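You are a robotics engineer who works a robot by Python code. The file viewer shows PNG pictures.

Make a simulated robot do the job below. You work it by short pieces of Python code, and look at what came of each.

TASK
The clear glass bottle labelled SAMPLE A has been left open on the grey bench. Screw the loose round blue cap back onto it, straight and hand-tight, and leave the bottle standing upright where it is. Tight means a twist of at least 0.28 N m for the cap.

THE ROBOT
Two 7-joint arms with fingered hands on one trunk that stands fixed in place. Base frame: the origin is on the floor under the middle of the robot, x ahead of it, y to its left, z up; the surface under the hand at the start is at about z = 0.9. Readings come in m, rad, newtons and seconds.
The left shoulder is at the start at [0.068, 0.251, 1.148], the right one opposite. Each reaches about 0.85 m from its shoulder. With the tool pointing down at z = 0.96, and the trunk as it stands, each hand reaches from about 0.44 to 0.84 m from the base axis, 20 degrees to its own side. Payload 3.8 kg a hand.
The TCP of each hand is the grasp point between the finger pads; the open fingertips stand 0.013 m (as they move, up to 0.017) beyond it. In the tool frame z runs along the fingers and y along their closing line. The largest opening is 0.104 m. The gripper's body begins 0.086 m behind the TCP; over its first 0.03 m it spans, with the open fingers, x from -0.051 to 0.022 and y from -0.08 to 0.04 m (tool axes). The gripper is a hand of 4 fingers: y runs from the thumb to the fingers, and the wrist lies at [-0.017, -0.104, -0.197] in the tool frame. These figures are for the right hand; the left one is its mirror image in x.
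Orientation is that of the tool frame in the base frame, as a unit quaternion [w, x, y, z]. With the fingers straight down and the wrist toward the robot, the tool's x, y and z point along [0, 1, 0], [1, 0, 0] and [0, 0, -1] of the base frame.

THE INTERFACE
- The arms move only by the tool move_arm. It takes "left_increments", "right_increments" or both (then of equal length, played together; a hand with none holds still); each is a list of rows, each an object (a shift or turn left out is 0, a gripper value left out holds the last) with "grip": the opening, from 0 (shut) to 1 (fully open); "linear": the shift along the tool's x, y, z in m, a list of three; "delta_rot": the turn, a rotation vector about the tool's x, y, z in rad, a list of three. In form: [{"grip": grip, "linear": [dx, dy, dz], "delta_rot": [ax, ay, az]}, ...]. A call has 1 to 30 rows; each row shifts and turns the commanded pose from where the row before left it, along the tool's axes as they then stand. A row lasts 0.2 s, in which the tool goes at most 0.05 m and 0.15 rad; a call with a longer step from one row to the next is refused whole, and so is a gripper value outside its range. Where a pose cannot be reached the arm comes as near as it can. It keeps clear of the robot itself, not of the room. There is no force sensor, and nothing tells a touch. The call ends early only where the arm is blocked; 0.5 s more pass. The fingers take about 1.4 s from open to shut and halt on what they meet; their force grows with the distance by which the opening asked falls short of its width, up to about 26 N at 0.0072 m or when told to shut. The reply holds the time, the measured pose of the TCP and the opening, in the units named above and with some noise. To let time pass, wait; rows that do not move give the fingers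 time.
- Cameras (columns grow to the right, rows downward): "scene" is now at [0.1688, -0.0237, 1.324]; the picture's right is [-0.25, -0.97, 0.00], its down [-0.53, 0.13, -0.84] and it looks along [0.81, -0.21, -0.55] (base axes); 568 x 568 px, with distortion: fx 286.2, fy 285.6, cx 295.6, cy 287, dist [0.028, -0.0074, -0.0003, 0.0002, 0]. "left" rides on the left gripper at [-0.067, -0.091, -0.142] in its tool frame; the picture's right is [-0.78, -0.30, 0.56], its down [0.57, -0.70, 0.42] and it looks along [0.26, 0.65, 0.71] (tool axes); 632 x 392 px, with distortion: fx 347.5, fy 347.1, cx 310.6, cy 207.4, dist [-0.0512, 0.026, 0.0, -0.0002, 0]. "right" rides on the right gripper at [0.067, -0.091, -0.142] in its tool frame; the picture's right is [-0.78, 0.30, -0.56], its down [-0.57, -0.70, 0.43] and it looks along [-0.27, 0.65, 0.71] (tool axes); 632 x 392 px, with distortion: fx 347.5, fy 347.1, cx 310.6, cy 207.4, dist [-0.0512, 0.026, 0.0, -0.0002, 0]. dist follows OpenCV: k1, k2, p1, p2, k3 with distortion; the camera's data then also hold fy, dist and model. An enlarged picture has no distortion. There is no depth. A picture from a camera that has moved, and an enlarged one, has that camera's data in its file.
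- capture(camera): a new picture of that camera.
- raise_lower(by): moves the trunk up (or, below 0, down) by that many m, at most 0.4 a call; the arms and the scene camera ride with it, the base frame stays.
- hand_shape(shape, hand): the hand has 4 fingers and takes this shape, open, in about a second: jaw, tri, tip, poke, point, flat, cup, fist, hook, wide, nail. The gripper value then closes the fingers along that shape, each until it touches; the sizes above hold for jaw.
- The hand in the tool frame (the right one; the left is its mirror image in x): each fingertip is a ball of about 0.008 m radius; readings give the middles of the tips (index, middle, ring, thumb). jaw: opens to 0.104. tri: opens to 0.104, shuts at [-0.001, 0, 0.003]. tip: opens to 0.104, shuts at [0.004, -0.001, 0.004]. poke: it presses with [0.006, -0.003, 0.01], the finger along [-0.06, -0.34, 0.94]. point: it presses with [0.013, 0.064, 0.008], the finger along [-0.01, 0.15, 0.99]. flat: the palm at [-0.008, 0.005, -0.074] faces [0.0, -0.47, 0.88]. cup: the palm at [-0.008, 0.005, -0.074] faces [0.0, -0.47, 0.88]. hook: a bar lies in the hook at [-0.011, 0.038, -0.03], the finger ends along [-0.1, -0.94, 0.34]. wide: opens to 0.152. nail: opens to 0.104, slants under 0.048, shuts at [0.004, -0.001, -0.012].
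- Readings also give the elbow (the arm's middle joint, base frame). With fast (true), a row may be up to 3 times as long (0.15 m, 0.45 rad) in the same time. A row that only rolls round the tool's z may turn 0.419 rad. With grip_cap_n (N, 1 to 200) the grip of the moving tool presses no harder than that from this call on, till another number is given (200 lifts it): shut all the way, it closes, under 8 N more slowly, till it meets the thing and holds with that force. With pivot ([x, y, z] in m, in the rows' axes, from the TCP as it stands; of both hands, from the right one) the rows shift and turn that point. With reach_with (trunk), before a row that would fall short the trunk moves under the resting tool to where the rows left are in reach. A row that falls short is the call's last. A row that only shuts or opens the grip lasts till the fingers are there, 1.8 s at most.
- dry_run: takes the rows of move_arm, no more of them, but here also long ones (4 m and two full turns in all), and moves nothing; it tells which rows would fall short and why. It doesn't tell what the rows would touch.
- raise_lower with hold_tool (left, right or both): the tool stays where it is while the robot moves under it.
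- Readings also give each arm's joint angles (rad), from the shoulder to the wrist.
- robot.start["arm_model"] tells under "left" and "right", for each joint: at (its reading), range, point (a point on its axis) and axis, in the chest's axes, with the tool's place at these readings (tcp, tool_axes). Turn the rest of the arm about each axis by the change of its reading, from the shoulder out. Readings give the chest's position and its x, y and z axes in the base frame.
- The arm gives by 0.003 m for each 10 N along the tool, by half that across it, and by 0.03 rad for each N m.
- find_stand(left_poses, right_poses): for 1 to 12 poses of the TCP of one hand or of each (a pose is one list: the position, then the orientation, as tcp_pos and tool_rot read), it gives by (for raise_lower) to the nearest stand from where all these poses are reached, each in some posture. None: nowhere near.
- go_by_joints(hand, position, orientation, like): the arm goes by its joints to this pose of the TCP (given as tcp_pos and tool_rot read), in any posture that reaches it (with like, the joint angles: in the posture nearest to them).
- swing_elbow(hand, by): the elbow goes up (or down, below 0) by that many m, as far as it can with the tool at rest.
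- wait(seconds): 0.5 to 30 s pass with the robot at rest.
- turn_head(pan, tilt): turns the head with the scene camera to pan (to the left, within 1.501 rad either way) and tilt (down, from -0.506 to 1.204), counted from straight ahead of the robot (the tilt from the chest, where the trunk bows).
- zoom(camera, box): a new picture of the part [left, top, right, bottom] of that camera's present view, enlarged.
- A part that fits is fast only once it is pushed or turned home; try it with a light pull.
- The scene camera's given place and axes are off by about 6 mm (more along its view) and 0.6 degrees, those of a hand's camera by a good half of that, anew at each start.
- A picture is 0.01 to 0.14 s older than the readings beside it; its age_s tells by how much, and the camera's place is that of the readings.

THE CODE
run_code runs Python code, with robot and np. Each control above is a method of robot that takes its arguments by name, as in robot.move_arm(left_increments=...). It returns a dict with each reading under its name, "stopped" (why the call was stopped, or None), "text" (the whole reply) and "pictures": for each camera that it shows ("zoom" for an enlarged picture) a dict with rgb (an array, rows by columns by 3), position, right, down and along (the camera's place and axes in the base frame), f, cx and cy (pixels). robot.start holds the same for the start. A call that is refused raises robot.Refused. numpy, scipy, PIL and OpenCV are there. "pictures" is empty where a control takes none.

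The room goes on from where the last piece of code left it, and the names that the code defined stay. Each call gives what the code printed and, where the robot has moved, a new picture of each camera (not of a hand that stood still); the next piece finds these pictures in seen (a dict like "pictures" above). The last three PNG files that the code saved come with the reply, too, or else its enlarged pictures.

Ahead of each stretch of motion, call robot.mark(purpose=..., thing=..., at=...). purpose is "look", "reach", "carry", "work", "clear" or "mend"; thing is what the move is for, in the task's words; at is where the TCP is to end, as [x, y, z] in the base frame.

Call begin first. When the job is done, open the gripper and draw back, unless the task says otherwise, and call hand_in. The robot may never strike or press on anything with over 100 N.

Request:
begin()

```text
The code runs in /workdir/runs/start0.
clock: 0.0
left_tcp_pos: [0.5756, 0.1577, 1.2531]
left_tool_rot: [0.0, 0.706, 0.708, -0.001]
left_grip_width: 0.1036
left_shape: jaw
left_fingertips: [[-0.0131, 0.0597, 0.0021], [0.0111, 0.0594, 0.0045], [0.0353, 0.0603, 0.0001], [0.0002, -0.0605, 0.0014]]
left_joint angles: [1.93, 0.393, -0.871, 1.429, 1.07, -1.995, 0.789]
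left_elbow: [0.3627, 0.3543, 1.2382]
right_tcp_pos: [0.5079, -0.2688, 1.1586]
right_tool_rot: [-0.001, 0.707, 0.707, 0.0]
right_grip_width: 0.1035
right_shape: jaw
right_fingertips: [[0.0121, 0.0595, 0.0027], [-0.0111, 0.0597, 0.0038], [-0.0349, 0.0595, -0.0002], [-0.0007, -0.0601, 0.0008]]
right_joint angles: [1.658, 0.864, -0.78, 1.967, -1.899, 1.93, -2.272]
right_elbow: [0.2963, -0.4789, 1.1584]
trunk travel left (down, up): [-0.3, 0.456]
chest position: [0.0535, -0.0003, 1.15]
chest axes: [[0.9911, -0.0001, -0.1328], [0.0002, 1.0, 0.0005], [0.1328, -0.0005, 0.9911]]
head pan, tilt: [-0.248, 0.578]
at 0 s; pictures: scene, right, left
```

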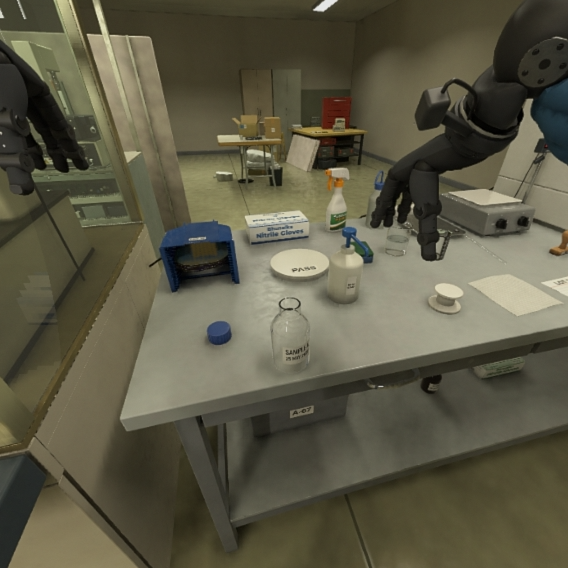

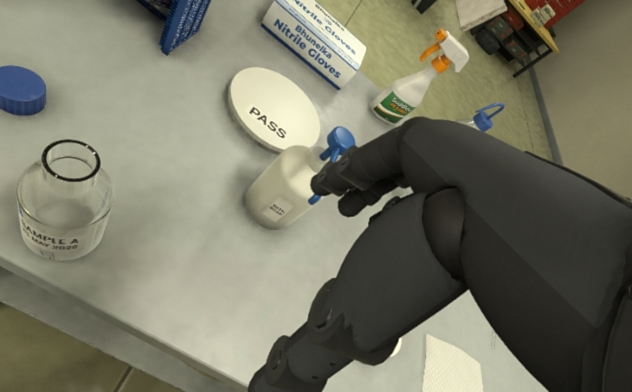

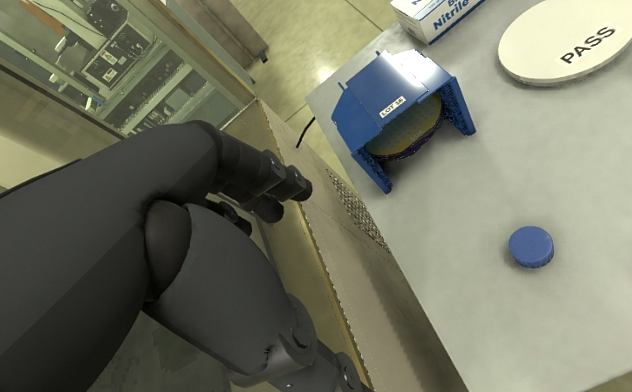

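```python
import numpy as np, json
from PIL import Image
print(robot.start.keys())
print(robot.start['arm_model'])
for k,v in robot.start['pictures'].items():
    print(k,{a:b for a,b in v.items() if a!='rgb'})
Z={}
r=robot.zoom(camera='scene',box=[190,270,330,410]); Z['s']=r['pictures']['zoom']; print(r['text'])
print({a:b for a,b in Z['s'].items() if a!='rgb'}, Z['s']['rgb'].shape)
r=robot.zoom(camera='right',box=[0,50,220,280]); Z['r']=r['pictures']['zoom']
r=robot.zoom(camera='left',box=[480,200,580,300]); Z['l']=r['pictures']['zoom']
```

```text
dict_keys(['stopped', 'text', 'clock', 'left_tcp_pos', 'left_tool_rot', 'left_grip_width', 'left_shape', 'left_fingertips', 'left_joint angles', 'left_elbow', 'right_tcp_pos', 'right_tool_rot', 'right_grip_width', 'right_shape', 'right_fingertips', 'right_joint angles', 'right_elbow', 'trunk travel left (down, up)', 'chest position', 'chest axes', 'head pan, tilt', 'pictures', 'arm_model'])
{'left': {'at': [1.93068, 0.39322, -0.87179, 1.42977, 1.07076, -1.99561, 0.78959], 'range': [[-1.15192, 2.96706], [-0.40143, 2.56563], [-2.56563, 2.56563], [0.03491, 2.51327], [-2.86234, 2.86234], [-2.00713, 2.00713], [-3.00197, 3.00197]], 'point': [[0.0154, 0.1822, 0.0004], [0.0154, 0.2512, 0.0003], [0.0989, 0.2883, 0.0321], [0.295, 0.3539, 0.1271], [0.3359, 0.3065, 0.2048], [0.3695, 0.1758, 0.3556], [0.4082, 0.1758, 0.3165]], 'axis': [[-0.0001, -1.0, 0.0005], [-0.3558, 0.0005, 0.9346], [-0.8633, -0.3833, -0.3285], [0.5027, -0.5947, -0.6274], [-0.1659, 0.6458, -0.7452], [-0.5034, -0.7053, -0.4991], [-0.7042, 0.0002, 0.71]], 'slides': [False, False, False, False, False, False, False], 'tcp': [0.4996, 0.1589, 0.175], 'tool_axes': [[-0.001, 1.0, -0.0013], [0.9908, 0.0012, 0.1352], [0.1352, -0.0012, -0.9908]]}, 'right': {'at': [1.65894, 0.86411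, -0.78051, 1.96751, -1.89822, 1.92981, -2.27242], 'range': [[-1.15192, 2.96706], [-0.40143, 2.56563], [-2.56563, 2.56563], [0.03491, 2.51327], [-2.86234, 2.86234], [-2.00713, 2.00713], [-3.00197, 3.00197]], 'point': [[0.0153, -0.1811, 0.0006], [0.0153, -0.2501, 0.0006], [0.0779, -0.3236, 0.0064], [0.2376, -0.4818, 0.0423], [0.2779, -0.4291, 0.1168], [0.3146, -0.2843, 0.2534], [0.3533, -0.2844, 0.2143]], 'axis': [[-0.0001, -1.0, 0.0005], [0.0919, -0.0005, -0.9958], [0.6465, -0.7606, 0.0601], [-0.6028, -0.461, 0.6512], [0.1815, 0.7156, 0.6745], [-0.5419, 0.6452, -0.5386], [0.7045, -0.0007, -0.7097]], 'slides': [False, False, False, False, False, False, False], 'tcp': [0.4447, -0.2677, 0.0728], 'tool_axes': [[0.0003, 1.0, -0.0008], [0.9908, -0.0002, 0.1356], [0.1356, -0.0008, -0.9908]]}}
scene {'position': array([ 0.1688, -0.0237,  1.324 ]), 'right': array([-2.454e-01, -9.694e-01,  5.000e-04]), 'down': array([-0.5321,  0.1343, -0.836 ]), 'along': array([ 0.8104, -0.2054, -0.5487]), 'f': 286.2, 'cx': 295.6, 'cy': 287.0, 'fy': 285.6, 'dist': array([ 0.028 , -0.0074, -0.0003,  0.0002,  0.    ]), 'model': 'radial', 'age_s': 0.133}
right {'position': array([ 0.4165, -0.2015,  1.3005]), 'right': array([ 0.2985, -0.7752,  0.5567]), 'down': array([-0.7021, -0.5734, -0.4222]), 'along': array([ 0.6465, -0.2648, -0.7154]), 'f': 347.5, 'cx': 310.6, 'cy': 207.4, 'fy': 347.1, 'dist': array([-0.0512,  0.026 ,  0.    , -0.0002,  0.    ]), 'model': 'radial', 'age_s': 0.113}
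left {'position': array([0.4842, 0.089 , 1.3961]), 'right': array([-0.296 , -0.777 , -0.5555]), 'down': array([-0.7022,  0.5713, -0.4249]), 'along': array([ 0.6474,  0.2643, -0.7147]), 'f': 347.5, 'cx': 310.6, 'cy': 207.4, 'fy': 347.1, 'dist': array([-0.0512,  0.026 ,  0.    , -0.0002,  0.    ]), 'model': 'radial', 'age_s': 0.114}
4.07 times; it has an f, cx and cy of its own
{'position': array([ 0.1688, -0.0237,  1.324 ]), 'right': array([-2.454e-01, -9.694e-01,  5.000e-04]), 'down': array([-0.5321,  0.1343, -0.836 ]), 'along': array([ 0.8104, -0.2054, -0.5487]), 'f': 1163.5, 'cx': 427.9, 'cy': 69.1, 'age_s': 0.133} (568, 568, 3)
at 0 s; pictures: 002_zoom.png, 003_zoom.png, 004_zoom.png
```

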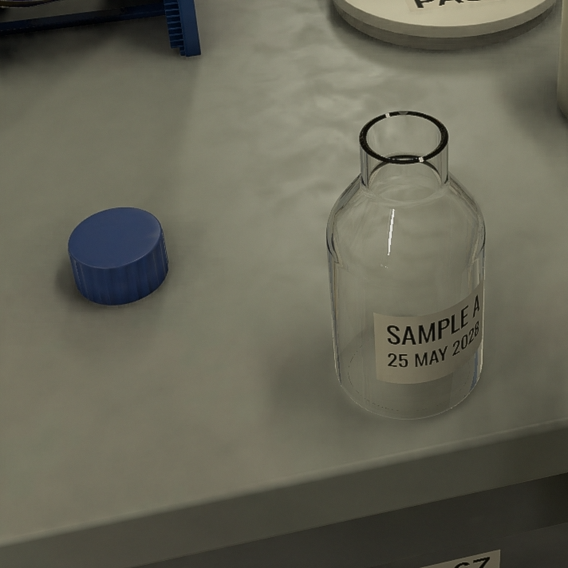

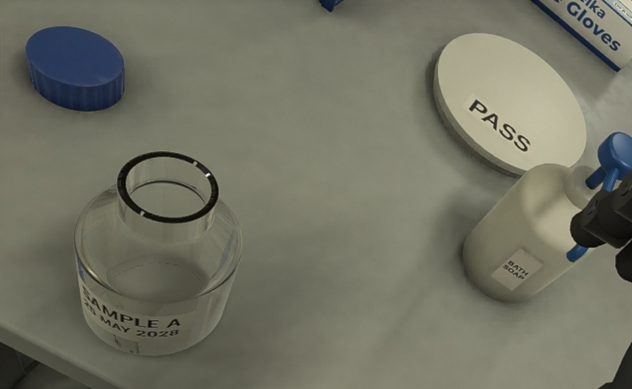

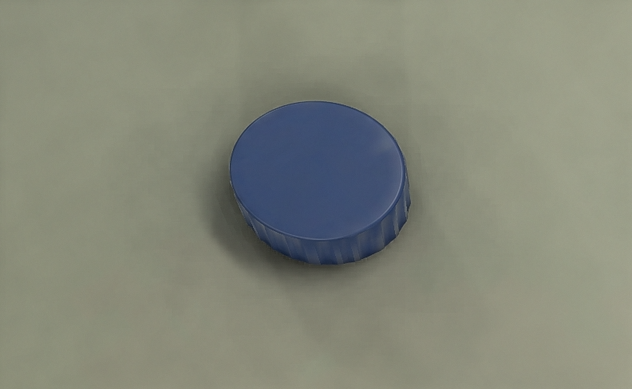

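```python
def ray(p,u,v):
    if 'dist' in p and p.get('dist') is not None:
        import cv2
        K=np.array([[p['f'],0,p['cx']],[0,p.get('fy',p['f']),p['cy']],[0,0,1]])
        x,y=cv2.undistortPoints(np.array([[[u,v]]],float),K,np.array(p['dist']))[0,0]
    else:
        x=(u-p['cx'])/p['f']; y=(v-p['cy'])/p.get('fy',p['f'])
    d=x*np.array(p['right'])+y*np.array(p['down'])+np.array(p['along'])
    return np.array(p['position']),d/np.linalg.norm(d)
def proj(p,X):
    X=np.atleast_2d(X)-p['position']
    c=np.stack([X@p['right'],X@p['down'],X@p['along']],1)
    x=c[:,0]/c[:,2]; y=c[:,1]/c[:,2]
    if 'dist' in p and p.get('dist') is not None:
        k1,k2,p1,p2,k3=p['dist']; r2=x*x+y*y; s=1+k1*r2+k2*r2**2+k3*r2**3
        x,y=x*s+2*p1*x*y+p2*(r2+2*x*x), y*s+p1*(r2+2*y*y)+2*p2*x*y
    return np.stack([p['f']*x+p['cx'],p.get('fy',p['f'])*y+p['cy']],1)
def tri(rs):
    A=np.zeros((3,3));b=np.zeros(3)
    for o,d in rs:
        M=np.eye(3)-np.outer(d,d);A+=M;b+=M@o
    X=np.linalg.solve(A,b)
    return X,[np.linalg.norm(np.cross(X-o,d)) for o,d in rs]
def onz(r,z):
    o,d=r; return o+d*(z-o[2])/d[2]
for k in Z: print(k,{a:b for a,b in Z[k].items() if a!='rgb'})
rs=[ray(Z['s'],115,238),ray(Z['r'],75,57),ray(Z['l'],317,170)]
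print('cap top',tri(rs)); print(tri(rs[1:])); print(tri(rs[:2])); print(tri([rs[0],rs[2]]))
rs=[ray(Z['s'],404,137),ray(Z['r'],168,187)]
print('mouth',tri(rs))
r=robot.zoom(camera='scene',box=[250,285,340,375]); Z['sb']=r['pictures']['zoom']
r=robot.zoom(camera='right',box=[10,130,130,270]); Z['rb']=r['pictures']['zoom']
r=robot.zoom(camera='scene',box=[180,300,260,360]); Z['sc']=r['pictures']['zoom']
```

```text
s {'position': array([ 0.1688, -0.0237,  1.324 ]), 'right': array([-2.454e-01, -9.694e-01,  5.000e-04]), 'down': array([-0.5321,  0.1343, -0.836 ]), 'along': array([ 0.8104, -0.2054, -0.5487]), 'f': 1163.5, 'cx': 427.9, 'cy': 69.1, 'age_s': 0.133}
r {'position': array([ 0.4165, -0.2015,  1.3005]), 'right': array([ 0.2985, -0.7752,  0.5567]), 'down': array([-0.7021, -0.5734, -0.4222]), 'along': array([ 0.6465, -0.2648, -0.7154]), 'f': 573.0, 'cx': 570.6, 'cy': 266.3, 'age_s': 0.113}
l {'position': array([0.4842, 0.089 , 1.3961]), 'right': array([-0.296 , -0.777 , -0.5555]), 'down': array([-0.7022,  0.5713, -0.4249]), 'along': array([ 0.6474,  0.2643, -0.7147]), 'f': 1320.0, 'cx': -533.5, 'cy': 28.8, 'age_s': 0.114}
cap top (array([0.64464652, 0.01808496, 0.92738023]), [np.float64(0.0032284125266550316), np.float64(0.0022015510982724405), np.float64(0.002579123568993132)])
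(array([0.64340418, 0.01595568, 0.93207115]), [np.float64(0.0008454145441604896), np.float64(0.0008454145441606062)])
(array([0.65067669, 0.02181761, 0.92069928]), [np.float64(0.0007714654662199882), np.float64(0.0007714654662198651)])
(array([0.64310245, 0.01814491, 0.9275443 ]), [np.float64(0.002675440887898309), np.float64(0.0026754408878983727)])
mouth (array([ 0.55264706, -0.11010866,  1.03221298]), [np.float64(0.0006597648880226261), np.float64(0.0006597648880225593)])
at 0 s; pictures: 005_zoom.png, 006_zoom.png, 007_zoom.png
```

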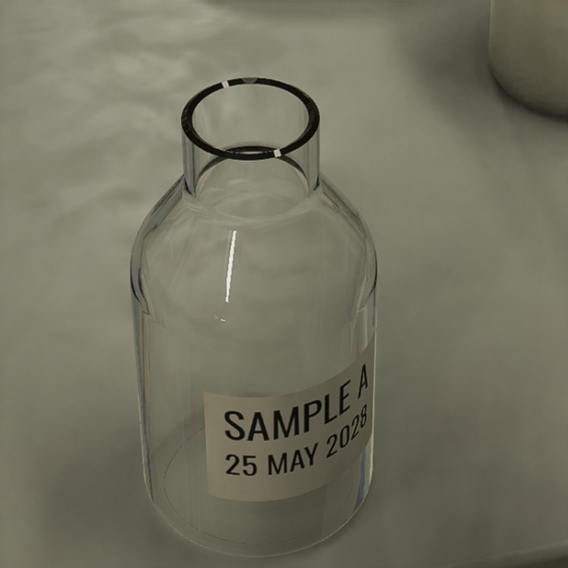

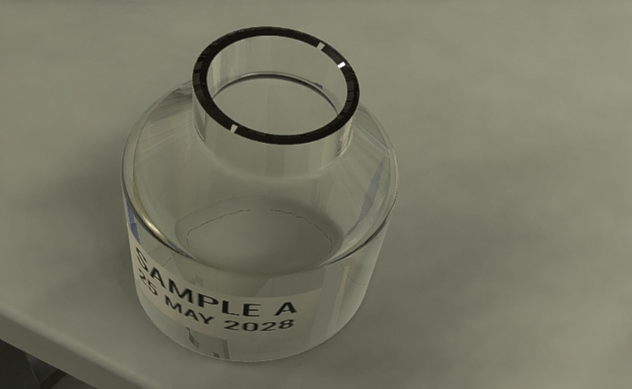

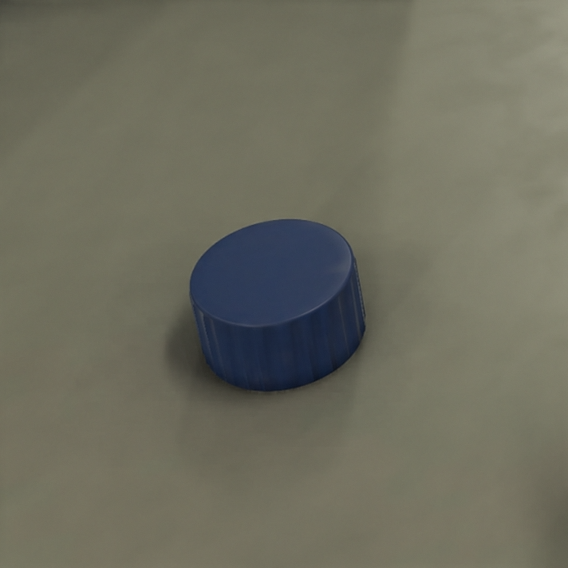

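```python
import cv2
from scipy.optimize import least_squares
def circ(c,r,n=200):
    t=np.linspace(0,2*np.pi,n,endpoint=False)
    return np.stack([c[0]+r*np.cos(t),c[1]+r*np.sin(t),c[2]+0*t],1)
def fitcirc(p,pts,z):
    P=np.array([onz(ray(p,u,v),z)[:2] for u,v in pts])
    A=np.c_[2*P,np.ones(len(P))]; s=np.linalg.lstsq(A,(P**2).sum(1),rcond=None)[0]
    r=np.sqrt(s[2]+s[0]**2+s[1]**2)
    return s[:2].round(4),round(r,4),(np.linalg.norm(P-s[:2],axis=1)-r).std().round(5)
def darkring(p,box,th):
    g=p['rgb'].astype(float).mean(2)
    m=np.zeros(g.shape,np.uint8); l,t,r,b=box; m[t:b,l:r]=(g[t:b,l:r]<th)
    n,lab,st,_=cv2.connectedComponentsWithStats(m)
    keep=np.isin(lab,[i for i in range(1,n) if st[i,4]>60])
    ys,xs=np.nonzero(keep)
    h=cv2.convexHull(np.c_[xs,ys].astype(np.int32))[:,0]
    return h
hs=darkring(Z['sb'],(175,70,325,165),40); hr=darkring(Z['rb'],(185,20,365,150),40)
for z in [1.025,1.03,1.035,1.04]:
    print(z,fitcirc(Z['sb'],hs,z),fitcirc(Z['rb'],hr,z))
def bluemask(p):
    a=p['rgb'].astype(int); return ((a[...,2]-a[...,0])>18).astype(np.uint8)
def hullof(m,seed):
    n,lab=cv2.connectedComponents(m); k=lab==lab[seed[1],seed[0]]
    ys,xs=np.nonzero(k); 
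    cs,_=cv2.findContours(k.astype(np.uint8),cv2.RETR_EXTERNAL,cv2.CHAIN_APPROX_NONE)
    return cs[0][:,0]
def cyl_res(p,pts,x,y,z0,z1,r):
    S=np.r_[proj(p,circ([x,y,z0],r,120)),proj(p,circ([x,y,z1],r,120))].astype(np.float32)
    H=cv2.convexHull(S)
    return np.array([cv2.pointPolygonTest(H,(float(u),float(v)),True) for u,v in pts])
data=[(Z['sc'],hullof(bluemask(Z['sc']),(275,275))),(Z['r'],hullof(bluemask(Z['r']),(75,57))),(Z['l'],hullof(bluemask(Z['l']),(317,170)))]
for z0 in [0.895,0.9,0.905,0.91]:
    for p,h in data:
        s=least_squares(lambda q:cyl_res(p,h[::3],q[0],q[1],z0,z0+q[2],q[3]),[0.645,0.018,0.024,0.024],diff_step=1e-3,x_scale=0.01)
        print(z0,s.x.round(4),s.fun.std().round(2))
```

```text
1.025 (array([ 0.56  , -0.1123]), np.float64(0.0199), np.float64(0.00099)) (array([ 0.5575, -0.1074]), np.float64(0.0189), np.float64(4e-05))
1.03 (array([ 0.5535, -0.1108]), np.float64(0.0195), np.float64(0.00097)) (array([ 0.5549, -0.1091]), np.float64(0.0185), np.float64(4e-05))
1.035 (array([ 0.5469, -0.1093]), np.float64(0.0192), np.float64(0.00095)) (array([ 0.5524, -0.1109]), np.float64(0.0182), np.float64(4e-05))
1.04 (array([ 0.5404, -0.1079]), np.float64(0.0189), np.float64(0.00094)) (array([ 0.5498, -0.1126]), np.float64(0.0179), np.float64(4e-05))
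0.895 [0.6517 0.0217 0.0249 0.0234] 1.21
0.895 [0.6537 0.024  0.0237 0.0233] 0.54
0.895 [0.6479 0.0147 0.0238 0.0238] 1.05
0.9 [0.6461 0.0211 0.0246 0.0231] 1.21
0.9 [0.6508 0.0212 0.0234 0.023 ] 0.54
0.9 [0.6462 0.0155 0.0236 0.0236] 1.05
0.905 [0.6405 0.0206 0.0243 0.0228] 1.21
0.905 [0.6478 0.0184 0.0231 0.0227] 0.54
0.905 [0.6446 0.0162 0.0234 0.0234] 1.05
0.91 [0.6348 0.0201 0.024  0.0226] 1.21
0.91 [0.6449 0.0156 0.0228 0.0224] 0.54
0.91 [0.643  0.0169 0.0231 0.0231] 1.05
at 0 s; pictures: none, as the robot has not moved
```

```python
S=robot.start['pictures']
for n,uv in dict(edgeL=(122,419),edgeM=(300,382),edgeR=(560,325),leftback=(160,280),soap=(343,295),saucer=(445,305),cassette=(175,290),cassette2=(238,283)).items():
    print(n,onz(ray(S['scene'],*uv),0.905).round(3))
print('soap top',tri([ray(S['scene'],349,231),ray(S['right'],340,137)]))
print('machine corner',tri([ray(S['scene'],146,262),ray(S['left'],257,99)]))
def overlay(p,curves,name,scale=1):
    im=np.ascontiguousarray(p['rgb']).copy()
    if scale!=1: im=cv2.resize(im,None,fx=scale,fy=scale,interpolation=cv2.INTER_CUBIC)
    for c in curves:
        for u,v in proj(p,c):
            cv2.circle(im,(int(round((u+.5)*scale-.5)),int(round((v+.5)*scale-.5))),0,(255,0,0),1)
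    Image.fromarray(im).save(name)
B=np.array([0.5535,-0.110])
cur=[circ([*B,1.033],0.0184),circ([*B,0.905],0.035),circ([*B,0.992],0.035),circ([*B,1.013],0.0184)]
overlay(Z['sb'],cur,'a.png');overlay(Z['rb'],cur,'b.png')
from scipy.spatial.transform import Rotation as R
def q2R(q): return R.from_quat([q[1],q[2],q[3],q[0]]).as_matrix()
def R2q(M):
    q=R.from_matrix(M).as_quat(); return [q[3],q[0],q[1],q[2]]
AM=robot.start['arm_model']
def fk(h,q,full=False):
    m=AM[h]; Rm=np.eye(3); t=np.zeros(3); pts=[]
    for i in range(7):
        p=np.array(m['point'][i]); a=np.array(m['axis'][i]); a/=np.linalg.norm(a)
        pts.append(Rm@p+t)
        Ri=R.from_rotvec(a*(q[i]-m['at'][i])).as_matrix()
        t=Rm@(p-Ri@p)+t; Rm=Rm@Ri
    out=Rm@np.array(m['tcp'])+t, Rm@np.array(m['tool_axes']).T
    return (*out,np.array(pts)) if full else out
cp=np.array(robot.start['chest position']); CA=np.array(robot.start['chest axes']).T
for h in ['left','right']:
    p,M,pts=fk(h,AM[h]['at'],True); print(cp+CA@p,(CA@M).round(3)); print((pts@CA.T+cp).round(3))
```

```text
edgeL [0.491 0.173 0.905]
edgeM [ 0.488 -0.113  0.905]
edgeR [ 0.499 -0.703  0.905]
leftback [0.913 0.173 0.905]
soap [ 0.722 -0.289  0.905]
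saucer [ 0.622 -0.511  0.905]
cassette [0.851 0.129 0.905]
cassette2 [ 0.845 -0.033  0.905]
soap top (array([ 0.72004394, -0.28308139,  1.08142167]), [np.float64(0.0022950339886559754), np.float64(0.0022950339886555786)])
machine corner (array([2.24120591, 0.53031967, 0.38158739]), [np.float64(0.06804732832412624), np.float64(0.06804732832412635)])
[0.57192534 0.15846254 1.25717507] [[-0.001  1.     0.002]
 [ 1.     0.001 -0.001]
 [-0.001  0.002 -1.   ]]
[[0.069 0.182 1.148]
 [0.069 0.251 1.148]
 [0.156 0.288 1.169]
 [0.363 0.354 1.237]
 [0.414 0.306 1.309]
 [0.467 0.175 1.453]
 [0.5   0.175 1.41 ]]
[ 0.50385647 -0.26808087  1.16296207] [[ 0.     1.     0.003]
 [ 1.    -0.    -0.   ]
 [-0.     0.003 -1.   ]]
[[ 0.069 -0.181  1.148]
 [ 0.069 -0.25   1.148]
 [ 0.131 -0.324  1.146]
 [ 0.295 -0.482  1.16 ]
 [ 0.344 -0.429  1.229]
 [ 0.399 -0.285  1.359]
 [ 0.432 -0.285  1.315]]
at 0 s; pictures: a.png, b.png
```

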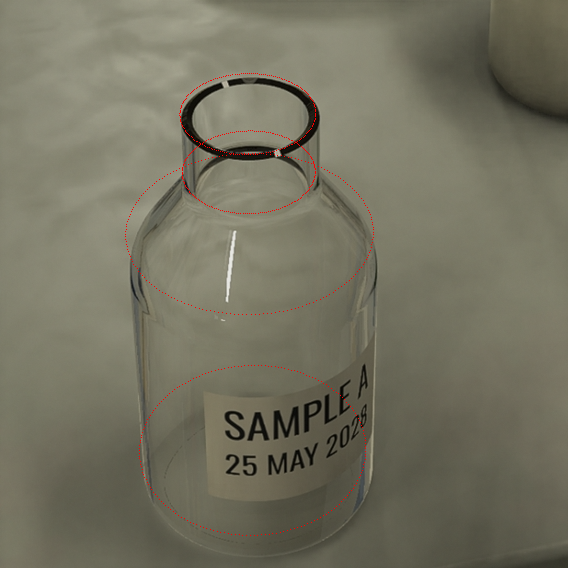

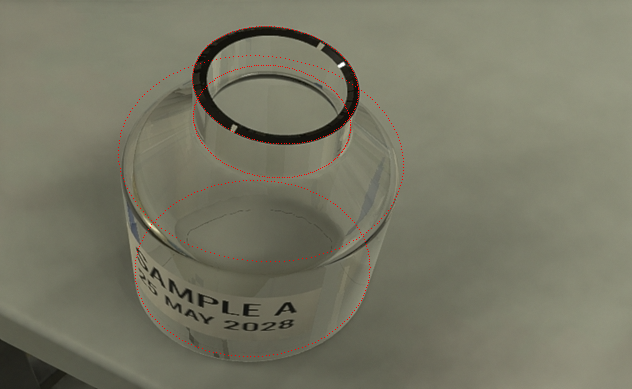

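```python
def plane(p,a,b):
    o,d1=ray(p,*a);_,d2=ray(p,*b);n=np.cross(d1,d2);n/=np.linalg.norm(n);return n,n@o
n1,c1=plane(S['scene'],(35,435),(140,275)); n2,c2=plane(S['left'],(262,105),(362,385))
d=np.cross(n1,n2); d/=np.linalg.norm(d); print('dir',d)
for x in [0.4,0.6,0.9]:
    print(np.linalg.solve(np.array([n1,n2,[1,0,0]]),[c1,c2,x]).round(3))
for z in [0.8,0.85,0.9,0.95]:
    print(z,[onz(ray(S['scene'],*uv),z).round(3) for uv in [(35,435),(90,355),(140,275),(0,450)]])
Image.fromarray(S['scene']['rgb']).resize((1136,1136),Image.BICUBIC).save('a.png')
def Rdown(psi):
    c,s=np.cos(np.radians(psi)),np.sin(np.radians(psi))
    y=np.array([c,s,0]);z=np.array([0,0,-1.]);return np.c_[np.cross(y,z),y,z]
def ik(h,P,M,q0,dz=0,w=0.02,cpos=None,cax=None):
    cpos=cp if cpos is None else cpos; cax=CA if cax is None else cax
    Pc=cax.T@(np.array(P)-cpos-[0,0,dz]); Mc=cax.T@M
    rg=np.array(AM[h]['range']); lo,hi=rg[:,0]+0.03,rg[:,1]-0.03
    q0=np.clip(q0,lo+1e-4,hi-1e-4)
    def f(q):
        p,m=fk(h,q); return np.r_[(p-Pc)*10,R.from_matrix(m@Mc.T).as_rotvec()*2,w*(q-q0)]
    s=least_squares(f,q0,bounds=(lo,hi),max_nfev=60)
    return s.x,np.linalg.norm(s.fun[:6])
for dz in [0,0.1,0.2]:
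    print('dz',dz)
    q00,e=ik('left',[*B,1.04],Rdown(0),np.array(AM['left']['at']),dz)
    for sg in [1,-1]:
        q=q00
        for psi in range(0,sg*240,sg*20):
            q,e=ik('left',[*B,1.04],Rdown(psi),q,dz)
            el=fk('left',q,True)[2][3]@CA.T+cp+[0,0,dz]
            print(psi,q.round(2),round(e,3),el.round(2))
            if e>0.03:break
```

```text
dir [ 0.96510457  0.08618653 -0.24727524]
[0.4   0.315 0.89 ]
[0.6   0.333 0.838]
[0.9   0.359 0.761]
0.8 [array([0.577, 0.368, 0.8  ]), array([0.773, 0.337, 0.8  ]), array([1.152, 0.295, 0.8  ]), array([0.561, 0.414, 0.8  ])]
0.85 [array([0.538, 0.331, 0.85 ]), array([0.715, 0.303, 0.85 ]), array([1.058, 0.264, 0.85 ]), array([0.524, 0.372, 0.85 ])]
0.9 [array([0.499, 0.293, 0.9  ]), array([0.657, 0.268, 0.9  ]), array([0.965, 0.234, 0.9  ]), array([0.487, 0.33 , 0.9  ])]
0.95 [array([0.46 , 0.256, 0.95 ]), array([0.6  , 0.234, 0.95 ]), array([0.871, 0.203, 0.95 ]), array([0.449, 0.289, 0.95 ])]
dz 0
0 [ 1.63 -0.13 -1.2   1.36  0.76 -1.78  1.26] 0.0 [0.38 0.18 1.14]
20 [ 1.66 -0.25 -1.21  1.2   0.7  -1.94  1.51] 0.0 [0.37 0.15 1.15]
40 [ 1.8  -0.36 -1.38  0.95  0.92 -1.98  1.82] 0.0 [0.36 0.11 1.18]
60 [ 1.92 -0.37 -1.57  0.87  1.24 -1.97  2.15] 0.2 [0.35 0.11 1.21]
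0 [ 1.63 -0.13 -1.2   1.36  0.76 -1.78  1.26] 0.0 [0.38 0.18 1.14]
-20 [ 1.6  -0.04 -1.17  1.43  0.85 -1.6   0.95] 0.0 [0.39 0.21 1.13]
-40 [ 1.57  0.01 -1.12  1.42  0.99 -1.46  0.57] 0.0 [0.39 0.23 1.12]
-60 [ 1.55  0.02 -1.05  1.32  1.18 -1.39  0.14] 0.0 [0.39 0.23 1.11]
-80 [ 1.55 -0.03 -0.98  1.15  1.36 -1.42 -0.33] 0.0 [0.39 0.22 1.12]
-100 [ 1.59 -0.14 -0.92  0.86  1.51 -1.54 -0.8 ] 0.0 [0.38 0.18 1.13]
-120 [ 1.78 -0.37 -0.91  0.24  1.62 -1.71 -1.4 ] 0.011 [0.36 0.11 1.19]
-140 [ 1.84 -0.37 -1.39  0.23  2.11 -1.77 -1.71] 0.243 [0.36 0.11 1.19]
dz 0.1
0 [ 1.45 -0.1  -1.31  1.4   0.63 -1.67  1.32] 0.0 [0.38 0.19 1.18]
20 [ 1.45 -0.22 -1.3   1.24  0.57 -1.85  1.57] 0.0 [0.37 0.15 1.18]
40 [ 1.47 -0.36 -1.27  1.    0.53 -1.98  1.79] 0.0 [0.35 0.11 1.19]
60 [ 1.67 -0.37 -1.57  0.9   1.04 -1.92  2.21] 0.174 [0.36 0.11 1.24]
0 [ 1.45 -0.1  -1.31  1.4   0.63 -1.67  1.32] 0.0 [0.38 0.19 1.18]
-20 [ 1.44  0.   -1.29  1.47  0.73 -1.47  1.01] 0.0 [0.38 0.22 1.17]
-40 [ 1.43  0.07 -1.26  1.46  0.89 -1.29  0.62] 0.0 [0.38 0.24 1.17]
-60 [ 1.42  0.08 -1.2   1.37  1.12 -1.2   0.15] 0.0 [0.38 0.25 1.17]
-80 [ 1.41  0.02 -1.12  1.19  1.35 -1.24 -0.36] 0.0 [0.38 0.23 1.17]
-100 [ 1.44 -0.08 -1.06  0.93  1.52 -1.38 -0.86] 0.0 [0.38 0.2  1.18]
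-120 [ 1.55 -0.29 -1.01  0.44  1.6  -1.58 -1.4 ] 0.001 [0.37 0.13 1.22]
-140 [ 1.67 -0.37 -1.44  0.24  2.04 -1.66 -1.79] 0.2 [0.36 0.11 1.24]
dz 0.2
0 [ 1.28 -0.09 -1.4   1.33  0.49 -1.52  1.35] 0.0 [0.36 0.19 1.22]
20 [ 1.27 -0.22 -1.38  1.17  0.43 -1.7   1.6 ] 0.0 [0.35 0.15 1.23]
40 [ 1.28 -0.37 -1.34  0.91  0.41 -1.82  1.82] 0.0 [0.34 0.11 1.24]
60 [ 1.44 -0.37 -1.57  0.85  0.82 -1.82  2.22] 0.212 [0.35 0.11 1.27]
0 [ 1.28 -0.09 -1.4   1.33  0.49 -1.52  1.35] 0.0 [0.36 0.19 1.22]
-20 [ 1.3   0.01 -1.41  1.4   0.6  -1.3   1.05] 0.0 [0.37 0.23 1.23]
-40 [ 1.32  0.08 -1.41  1.39  0.79 -1.09  0.66] 0.0 [0.37 0.25 1.23]
-60 [ 1.32  0.09 -1.36  1.3   1.08 -0.98  0.13] 0.0 [0.37 0.25 1.23]
-80 [ 1.3   0.03 -1.27  1.11  1.35 -1.04 -0.46] 0.0 [0.37 0.23 1.23]
-100 [ 1.32 -0.09 -1.18  0.82  1.54 -1.22 -1.  ] 0.0 [0.37 0.19 1.24]
-120 [ 1.45 -0.37 -1.12  0.21  1.65 -1.44 -1.62] 0.035 [0.35 0.11 1.29]
at 0 s; pictures: a.png
```

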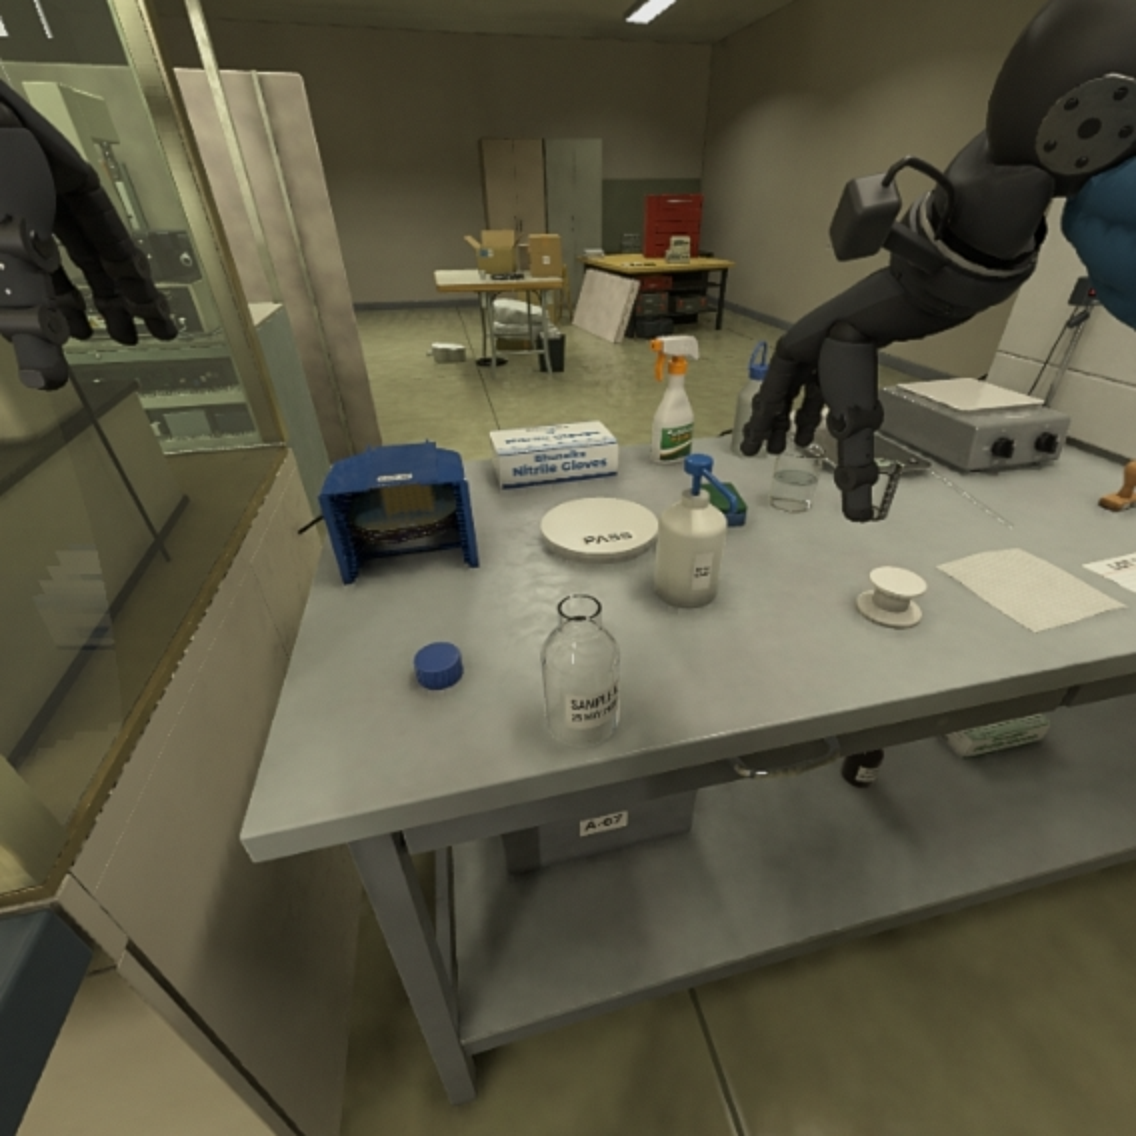

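```python
for dz in [0,0.1,0.2]:
    print('dz',dz)
    q00,e=ik('right',[*B,1.04],Rdown(0),np.array(AM['right']['at']),dz)
    for sg in [1,-1]:
        q=q00
        for psi in range(0,sg*300,sg*20):
            q,e=ik('right',[*B,1.04],Rdown(psi),q,dz)
            el=fk('right',q,True)[2][3]@CA.T+cp+[0,0,dz]
            print(psi,q.round(2),round(e,3),el.round(2))
            if e>0.03:break
```

```text
dz 0
0 [ 1.51  0.5  -1.05  1.9  -2.25  1.8  -2.02] 0.0 [ 0.36 -0.38  1.11]
20 [ 1.47  0.57 -1.    1.89 -2.12  1.61 -2.37] 0.0 [ 0.35 -0.4   1.1 ]
40 [ 1.44  0.6  -0.94  1.81 -1.93  1.49 -2.78] 0.0 [ 0.34 -0.41  1.09]
60 [ 1.84  0.72 -1.49  1.8  -1.57  1.07 -2.97] 0.264 [ 0.33 -0.44  1.19]
0 [ 1.51  0.5  -1.05  1.9  -2.25  1.8  -2.02] 0.0 [ 0.36 -0.38  1.11]
-20 [ 1.59  0.42 -1.16  1.84 -2.27  1.98 -1.67] 0.0 [ 0.37 -0.36  1.13]
-40 [ 1.83  0.37 -1.46  1.73 -2.04  1.98 -1.24] 0.0 [ 0.38 -0.34  1.19]
-60 [ 1.99  0.26 -1.67  1.57 -1.79  1.98 -0.91] 0.0 [ 0.38 -0.31  1.24]
-80 [ 2.08  0.15 -1.85  1.37 -1.54  1.98 -0.66] 0.0 [ 0.37 -0.27  1.26]
-100 [ 2.14  0.03 -2.02  1.15 -1.26  1.98 -0.46] 0.0 [ 0.37 -0.23  1.27]
-120 [ 2.17 -0.09 -2.27  0.93 -0.93  1.98 -0.32] 0.0 [ 0.36 -0.2   1.28]
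-140 [ 2.19 -0.18 -2.54  0.78 -0.56  1.98 -0.15] 0.047 [ 0.36 -0.18  1.27]
dz 0.1
0 [ 1.31  0.54 -1.14  1.94 -2.43  1.66 -1.98] 0.0 [ 0.34 -0.39  1.15]
20 [ 1.3   0.62 -1.11  1.93 -2.28  1.43 -2.34] 0.0 [ 0.33 -0.42  1.15]
40 [ 1.29  0.66 -1.07  1.85 -2.06  1.28 -2.77] 0.0 [ 0.32 -0.43  1.15]
60 [ 1.98  0.69 -1.98  1.82 -1.58  0.65 -2.97] 0.199 [ 0.33 -0.44  1.31]
0 [ 1.31  0.54 -1.14  1.94 -2.43  1.66 -1.98] 0.0 [ 0.34 -0.39  1.15]
-20 [ 1.32  0.43 -1.15  1.88 -2.53  1.9  -1.69] 0.0 [ 0.36 -0.36  1.15]
-40 [ 1.53  0.37 -1.4   1.77 -2.32  1.98 -1.24] 0.0 [ 0.38 -0.34  1.2 ]
-60 [ 1.71  0.28 -1.62  1.61 -2.03  1.98 -0.85] 0.0 [ 0.39 -0.31  1.25]
-80 [ 1.81  0.17 -1.76  1.41 -1.77  1.98 -0.57] 0.0 [ 0.39 -0.28  1.28]
-100 [ 1.86  0.08 -1.87  1.2  -1.53  1.98 -0.35] 0.0 [ 0.39 -0.25  1.29]
-120 [ 1.88 -0.   -1.98  0.98 -1.28  1.98 -0.16] 0.0 [ 0.39 -0.22  1.29]
-140 [ 1.88 -0.06 -2.12  0.78 -1.01  1.98  0.03] 0.0 [ 0.39 -0.2   1.29]
-160 [ 1.87 -0.09 -2.22  0.62 -0.77  1.98  0.24] 0.001 [ 0.39 -0.2   1.28]
-180 [ 1.85 -0.03 -2.19  0.6  -0.64  1.93  0.54] 0.0 [ 0.39 -0.22  1.28]
-200 [ 1.88  0.08 -2.17  0.72 -0.51  1.77  0.86] 0.0 [ 0.39 -0.25  1.29]
-220 [ 1.93  0.21 -2.18  0.92 -0.42  1.53  1.15] 0.0 [ 0.38 -0.3   1.3 ]
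-240 [ 2.    0.34 -2.23  1.14 -0.37  1.24  1.42] 0.0 [ 0.37 -0.33  1.32]
-260 [ 2.1   0.42 -2.31  1.35 -0.33  0.93  1.69] 0.0 [ 0.36 -0.36  1.35]
-280 [ 2.22  0.44 -2.45  1.55 -0.28  0.61  1.96] 0.0 [ 0.34 -0.37  1.38]
dz 0.2
0 [ 1.13  0.55 -1.22  1.87 -2.62  1.49 -1.96] 0.0 [ 0.32 -0.39  1.2 ]
20 [ 1.15  0.63 -1.23  1.86 -2.45  1.23 -2.31] 0.0 [ 0.31 -0.42  1.21]
40 [ 1.18  0.68 -1.23  1.79 -2.19  1.04 -2.76] 0.0 [ 0.31 -0.43  1.22]
60 [ 1.96  0.55 -2.31  1.73 -1.58  0.3  -2.97] 0.124 [ 0.35 -0.4   1.4 ]
0 [ 1.13  0.55 -1.22  1.87 -2.62  1.49 -1.96] 0.0 [ 0.32 -0.39  1.2 ]
-20 [ 1.12  0.43 -1.21  1.82 -2.72  1.74 -1.68] 0.0 [ 0.33 -0.36  1.19]
-40 [ 1.11  0.31 -1.18  1.7  -2.78  1.96 -1.44] 0.0 [ 0.34 -0.32  1.18]
-60 [ 1.38  0.26 -1.5   1.54 -2.38  1.98 -0.92] 0.0 [ 0.37 -0.3   1.25]
-80 [ 1.5   0.16 -1.64  1.34 -2.08  1.98 -0.59] 0.0 [ 0.39 -0.27  1.28]
-100 [ 1.56  0.07 -1.72  1.12 -1.84  1.98 -0.35] 0.0 [ 0.39 -0.24  1.3 ]
-120 [ 1.58 -0.   -1.77  0.89 -1.63  1.98 -0.16] 0.0 [ 0.39 -0.22  1.3 ]
-140 [ 1.58 -0.07 -1.82  0.65 -1.44  1.98  0.02] 0.0 [ 0.39 -0.2   1.3 ]
-160 [ 1.57 -0.12 -1.84  0.43 -1.27  1.98  0.21] 0.0 [ 0.38 -0.18  1.3 ]
-180 [ 1.55 -0.08 -1.77  0.38 -1.17  1.94  0.48] 0.0 [ 0.38 -0.2   1.29]
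-200 [ 1.55  0.08 -1.69  0.58 -1.06  1.8   0.86] 0.0 [ 0.39 -0.25  1.3 ]
-220 [ 1.54  0.24 -1.65  0.82 -0.99  1.59  1.22] 0.0 [ 0.38 -0.3   1.29]
-240 [ 1.53  0.4  -1.64  1.05 -0.98  1.33  1.57] 0.0 [ 0.37 -0.35  1.3 ]
-260 [ 1.55  0.53 -1.67  1.28 -1.04  1.06  1.93] 0.0 [ 0.36 -0.39  1.3 ]
-280 [ 1.6   0.63 -1.76  1.48 -1.19  0.78  2.39] 0.0 [ 0.34 -0.42  1.31]
at 0 s; pictures: none, as the robot has not moved
```

```python
from scipy.spatial.transform import Slerp
def rows_from(P0,M0,poses,grips=None):
    rows=[];P,M=np.array(P0,float),M0
    for i,(p,m) in enumerate(poses):
        p=np.array(p,float)
        r={'linear':(M.T@(p-P)).tolist(),'delta_rot':R.from_matrix(M.T@m).as_rotvec().tolist()}
        if grips is not None and grips[i] is not None: r['grip']=float(grips[i])
        rows.append(r);P,M=p,m
    return rows
def pose_of(r,h): return np.array(r[h+'_tcp_pos']),q2R(r[h+'_tool_rot'])
def Rside(a,pitch=0,hand='right'):
    a=np.radians(a);p=np.radians(pitch)
    z=np.array([np.cos(a)*np.cos(p),np.sin(a)*np.cos(p),-np.sin(p)])
    y=np.array([np.sin(a),-np.cos(a),0])*(1 if hand=='right' else -1)
    return np.c_[np.cross(y,z),y,z]
L0=pose_of(robot.start,'left');R0=pose_of(robot.start,'right')
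C=np.array([0.6455,0.018])
poses=[([*C,1.0],Rdown(0)),([*C,0.925],Rdown(0)),([*C,1.06],Rdown(10)),([*B,1.06],Rdown(30)),([*B,1.03],Rdown(35))]+[([*B,1.03],Rdown(p)) for p in range(25,-140,-10)]
print(robot.dry_run(left_increments=rows_from(*L0,poses))['text'])
for a in [45,60,75]:
  for pit in [0,15]:
    M=Rside(a,pit);T=np.array([*B,0.96])
    poses=[(T-0.10*M[:,2]+[0,0,0.03],M),(T,M)]
    print(a,pit,robot.dry_run(right_increments=rows_from(*R0,poses))['text'])
    q=np.array(AM['right']['at'])
    sl=Slerp([0,1],R.from_matrix([R0[1],M]))
    for s in np.linspace(0.1,1,10):
        q,e=ik('right',R0[0]*(1-s)+s*poses[0][0],sl(s).as_matrix(),q)
    q,e=ik('right',T,M,q); print(q.round(2),round(e,3),(fk('right',q,True)[2][[3,5]]@CA.T+cp).round(2))
```

```text
left hand would fall short: row 21, 22 (row 21: the arm is stretched; short by 0.001 m and 0.07 rad; no clear posture reaches the last pose from here; it does with the tool turned by [0.0, -0.524, 0.0] rad about the base axes; with reach_with the robot looks for a place from which the rows are in reach)
left fingertips at the last pose, as now bent (base frame): [[0.502, -0.142, 1.028], [0.518, -0.159, 1.027], [0.535, -0.176, 1.031], [0.595, -0.067, 1.03]]
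45 0 right hand would fall short: row 1, 2 (row 1: joint 4 at its end (1 is at the shoulder); short by 0.078 m and 0.716 rad; another posture of the arm reaches the last pose; with reach_with the robot looks for a place from which the rows are in reach)
right fingertips at the last pose, as now bent (base frame): [[0.596, -0.149, 0.974], [0.598, -0.149, 0.951], [0.594, -0.152, 0.927], [0.511, -0.067, 0.962]]
[ 0.01 -0.37 -0.03  2.14 -2.83  0.53 -2.22] 0.008 [[ 0.06 -0.13  0.85]
 [ 0.34 -0.18  0.94]]
45 15 right hand would fall short: row 1, 2 (row 1: joint 4 at its end (1 is at the shoulder); short by 0.062 m and 0.541 rad; another posture of the arm reaches the last pose; with reach_with the robot looks for a place from which the rows are in reach)
right fingertips at the last pose, as now bent (base frame): [[0.599, -0.147, 0.973], [0.596, -0.152, 0.95], [0.588, -0.158, 0.928], [0.511, -0.067, 0.961]]
[ 0.09 -0.37  0.05  2.21 -2.83  0.83 -2.34] 0.268 [[ 0.09 -0.13  0.85]
 [ 0.35 -0.2   0.97]]
60 0 every row is in reach
right fingertips at the last pose, as now bent (base frame): [[0.605, -0.137, 0.974], [0.607, -0.136, 0.951], [0.604, -0.139, 0.927], [0.501, -0.079, 0.962]]
[ 0.15  0.26 -0.26  2.1  -2.83  0.46 -1.59] 0.0 [[ 0.1  -0.33  0.84]
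 [ 0.36 -0.23  0.94]]
60 15 every row is in reach
right fingertips at the last pose, as now bent (base frame): [[0.607, -0.134, 0.973], [0.605, -0.139, 0.95], [0.599, -0.147, 0.928], [0.501, -0.079, 0.961]]
[ 0.22  0.18 -0.2   2.2  -2.83  0.87 -1.78] 0.002 [[ 0.13 -0.3   0.83]
 [ 0.37 -0.23  0.99]]
75 0 every row is in reach
right fingertips at the last pose, as now bent (base frame): [[0.61, -0.122, 0.974], [0.612, -0.121, 0.951], [0.61, -0.125, 0.927], [0.495, -0.093, 0.962]]
[ 0.34  0.62 -0.46  1.97 -2.29  0.26 -1.74] 0.001 [[ 0.15 -0.43  0.89]
 [ 0.4  -0.27  0.94]]
75 15 every row is in reach
right fingertips at the last pose, as now bent (base frame): [[0.611, -0.119, 0.973], [0.611, -0.124, 0.95], [0.607, -0.134, 0.928], [0.495, -0.093, 0.961]]
[ 0.44  0.68 -0.47  2.07 -2.47  0.57 -1.61] 0.0 [[ 0.17 -0.44  0.91]
 [ 0.4  -0.27  0.99]]
at 0 s; pictures: scene
```

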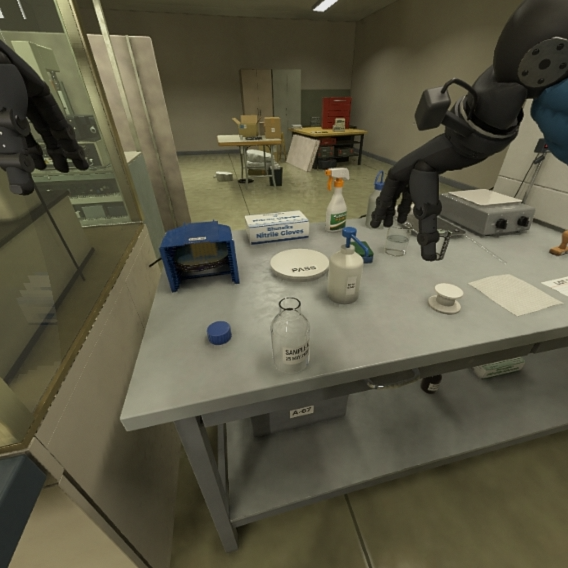

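```python
def ease(n):
    t=np.linspace(0,1,n+1)[1:]; return 0.5*(t)+0.5*(3*t**2-2*t**3)
def seg(A,Bp,n,s=None):
    sl=Slerp([0,1],R.from_matrix([A[1],Bp[1]]))
    s=ease(n) if s is None else s
    return [(np.array(A[0])*(1-u)+np.array(Bp[0])*u,sl(min(max(u,0),1)).as_matrix()) for u in s]
CMD={'left':(L0[0],Rdown(0)),'right':(R0[0],Rdown(0))}
def show(r):
    print('stopped',r['stopped'],'t',r['clock'])
    for h in ['left','right']:
        if h+'_tcp_pos' in r:
            p,m=pose_of(r,h)
            print(h,p,'err',((p-CMD[h][0])*1000).round(1),'rot err',R.from_matrix(m@CMD[h][1].T).as_rotvec().round(4),'w',r[h+'_grip_width'],'q',r[h+'_joint angles'])
            print('   tips',r[h+'_fingertips'],'elbow',r[h+'_elbow'])
def go(left=None,right=None,lg=None,rg=None,dry=False,**kw):
    a={}
    if left is not None: a['left_increments']=rows_from(*CMD['left'],left,lg)
    if right is not None: a['right_increments']=rows_from(*CMD['right'],right,rg)
    if dry:
        t=robot.dry_run(**a)['text']; print(t); return t
    r=robot.move_arm(**a,**kw)
    if left is not None: CMD['left']=(np.array(left[-1][0],float),left[-1][1])
    if right is not None: CMD['right']=(np.array(right[-1][0],float),right[-1][1])
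    show(r); return r
MR=Rside(80,10); TR=np.array([*B,0.963])
pre=(TR-0.085*MR[:,2],MR)
hov=(np.array([*C,0.98]),Rdown(-30))
n=14
lp=seg(CMD['left'],hov,n); rp=seg(CMD['right'],pre,n)
t=go(lp,rp,dry=True)
if 'short' not in t:
    robot.mark(purpose='reach',thing='blue cap',at=[*C,0.925])
    r=robot.hand_shape(shape='tri',hand='left'); print(r['text'])
    r=go(lp,rp,lg=list(np.linspace(1,0.75,n)))
```

```text
every row is in reach
left fingertips at the last pose, as now bent (base frame): [[0.69, -0.021, 0.979], [0.702, -0.002, 0.978], [0.714, 0.019, 0.982], [0.593, 0.049, 0.981]]
right fingertips at the last pose, as now bent (base frame): [[0.597, -0.197, 0.991], [0.597, -0.201, 0.968], [0.595, -0.208, 0.945], [0.479, -0.181, 0.98]]
clock: 0.9
left_tcp_pos: [0.5751, 0.1575, 1.2529]
left_tool_rot: [0.0, 0.706, 0.708, -0.001]
left_grip_width: 0.1037
left_shape: tri
left_fingertips: [[-0.0131, 0.0597, 0.0021], [0.0111, 0.0594, 0.0045], [0.0303, -0.0079, -0.0485], [0.0002, -0.0605, 0.0014]]
left_joint angles: [1.93, 0.393, -0.873, 1.431, 1.072, -1.997, 0.791]
left_elbow: [0.3627, 0.3543, 1.2382]
right_tcp_pos: [0.5076, -0.2689, 1.1586]
right_tool_rot: [-0.001, 0.707, 0.707, 0.0]
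right_grip_width: 0.1035
right_shape: jaw
right_fingertips: [[0.0121, 0.0595, 0.0027], [-0.0111, 0.0597, 0.0038], [-0.0349, 0.0595, -0.0002], [-0.0007, -0.0601, 0.0008]]
right_joint angles: [1.658, 0.866, -0.78, 1.967, -1.897, 1.93, -2.272]
right_elbow: [0.2929, -0.4807, 1.1612]
trunk travel left (down, up): [-0.3, 0.456]
chest position: [0.0535, -0.0003, 1.15]
chest axes: [[0.9912, 0.0001, -0.1327], [0.0, 1.0, 0.0005], [0.1327, -0.0005, 0.9912]]
head pan, tilt: [-0.248, 0.578]
stopped stopped in row 10 (left hand): the arm was blocked; the commanded pose is now the measured one t 3.2
left [0.6154 0.0794 1.1021] err [-30.1  61.4 122.1] rot err [0.0007 0.0027 0.227 ] w 0.0816 q [1.742, 0.408, -1.145, 1.511, 1.129, -1.543, 0.719]
   tips [[-0.011, 0.0464, 0.0057], [0.0112, 0.0458, 0.0035], [0.0304, -0.0076, -0.057], [-0.0012, -0.039, 0.004]] elbow [0.3727, 0.3521, 1.1732]
right [ 0.5257 -0.2252  1.0574] err [-13.3 -32.8  79.6] rot err [-0.6072  0.0515  0.0571] w 0.1037 q [1.04, 1.229, -0.682, 2.136, -1.794, 0.915, -1.936]
   tips [[0.0121, 0.0595, 0.0027], [-0.0111, 0.0597, 0.0038], [-0.0349, 0.0608, -0.0002], [-0.0007, -0.0601, 0.0008]] elbow [0.1807, -0.5485, 1.0869]
at 3 s; pictures: scene, right, left
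```

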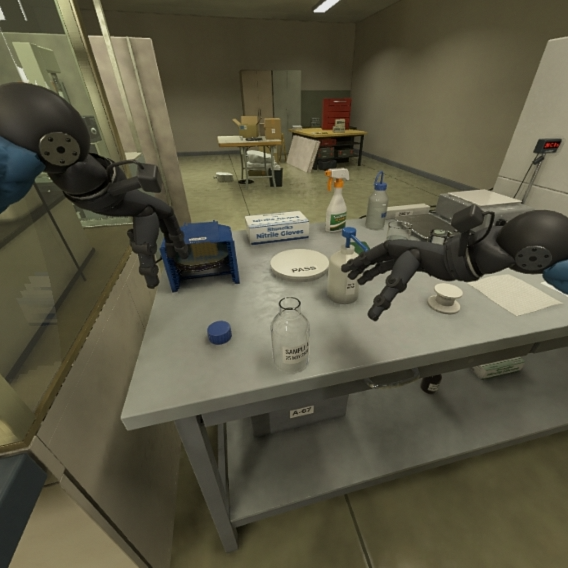

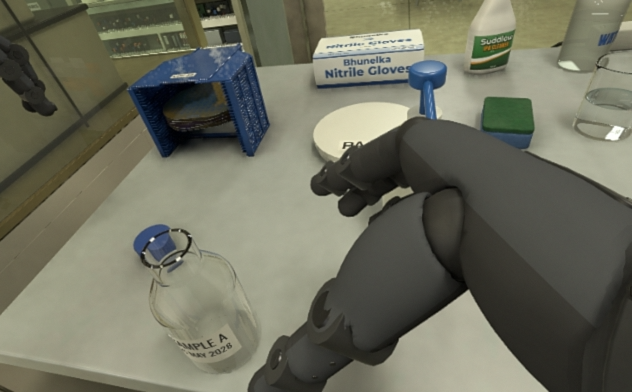

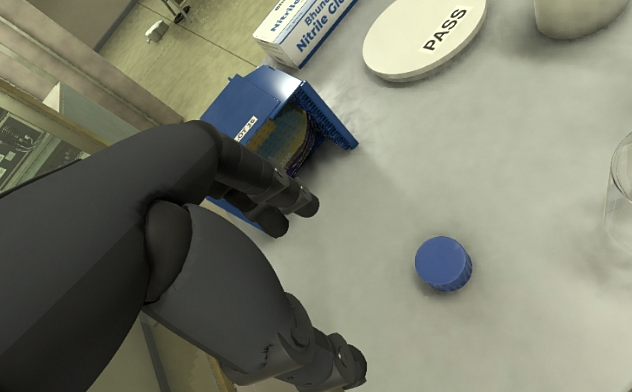

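```python
print(r['text'])
CMD['left']=pose_of(r,'left'); CMD['right']=pose_of(r,'right')
P1=dict(seen)
robot.mark(purpose='look',thing='left elbow and the cabinet beside it',at=CMD['left'][0].tolist())
r=robot.turn_head(pan=0.85,tilt=0.4); print(r['text'])
```

```text
clock: 3.2
left_tcp_pos: [0.6154, 0.0794, 1.1021]
left_tool_rot: [-0.001, 0.804, 0.595, -0.001]
left_grip_width: 0.0816
left_shape: tri
left_fingertips: [[-0.011, 0.0464, 0.0057], [0.0112, 0.0458, 0.0035], [0.0304, -0.0076, -0.057], [-0.0012, -0.039, 0.004]]
left_joint angles: [1.742, 0.408, -1.145, 1.511, 1.129, -1.543, 0.719]
left_elbow: [0.3727, 0.3521, 1.1732]
right_tcp_pos: [0.5257, -0.2252, 1.0574]
right_tool_rot: [-0.245, 0.682, 0.623, 0.296]
right_grip_width: 0.1037
right_shape: jaw
right_fingertips: [[0.0121, 0.0595, 0.0027], [-0.0111, 0.0597, 0.0038], [-0.0349, 0.0608, -0.0002], [-0.0007, -0.0601, 0.0008]]
right_joint angles: [1.04, 1.229, -0.682, 2.136, -1.794, 0.915, -1.936]
right_elbow: [0.1807, -0.5485, 1.0869]
left joints allow a turn about the tool's z of: [1.571, -1.745]
right joints allow a turn about the tool's z of: [5.585, -0.524]
trunk travel left (down, up): [-0.299, 0.457]
chest position: [0.0501, -0.0012, 1.1477]
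chest axes: [[0.9914, 0.0001, -0.1309], [0.0, 1.0, 0.0006], [0.1309, -0.0006, 0.9914]]
head pan, tilt: [-0.248, 0.578]
stopped in row 10 (left hand): the arm was blocked; the commanded pose is now the measured one
clock: 5.0
left_tcp_pos: [0.6158, 0.0795, 1.1022]
left_tool_rot: [-0.001, 0.803, 0.596, 0.0]
left_grip_width: 0.0842
left_shape: tri
left_fingertips: [[-0.0117, 0.0501, 0.004], [0.0111, 0.0507, 0.0034], [0.0303, -0.0065, -0.0546], [0.0006, -0.0517, 0.0031]]
left_joint angles: [1.742, 0.408, -1.145, 1.508, 1.129, -1.543, 0.717]
left_elbow: [0.3727, 0.3521, 1.1732]
right_tcp_pos: [0.5259, -0.225, 1.0569]
right_tool_rot: [-0.245, 0.681, 0.623, 0.295]
right_grip_width: 0.1037
right_shape: jaw
right_fingertips: [[0.0121, 0.0595, 0.0027], [-0.0111, 0.0597, 0.0038], [-0.0349, 0.0608, -0.0002], [-0.0007, -0.0601, 0.0008]]
right_joint angles: [1.04, 1.227, -0.682, 2.135, -1.794, 0.915, -1.937]
right_elbow: [0.1851, -0.5464, 1.0852]
trunk travel left (down, up): [-0.299, 0.457]
chest position: [0.05, -0.0014, 1.1476]
chest axes: [[0.9914, 0.0001, -0.1308], [0.0, 1.0, 0.0007], [0.1308, -0.0007, 0.9914]]
head pan, tilt: [0.848, 0.4]
at 5 s; pictures: scene
```

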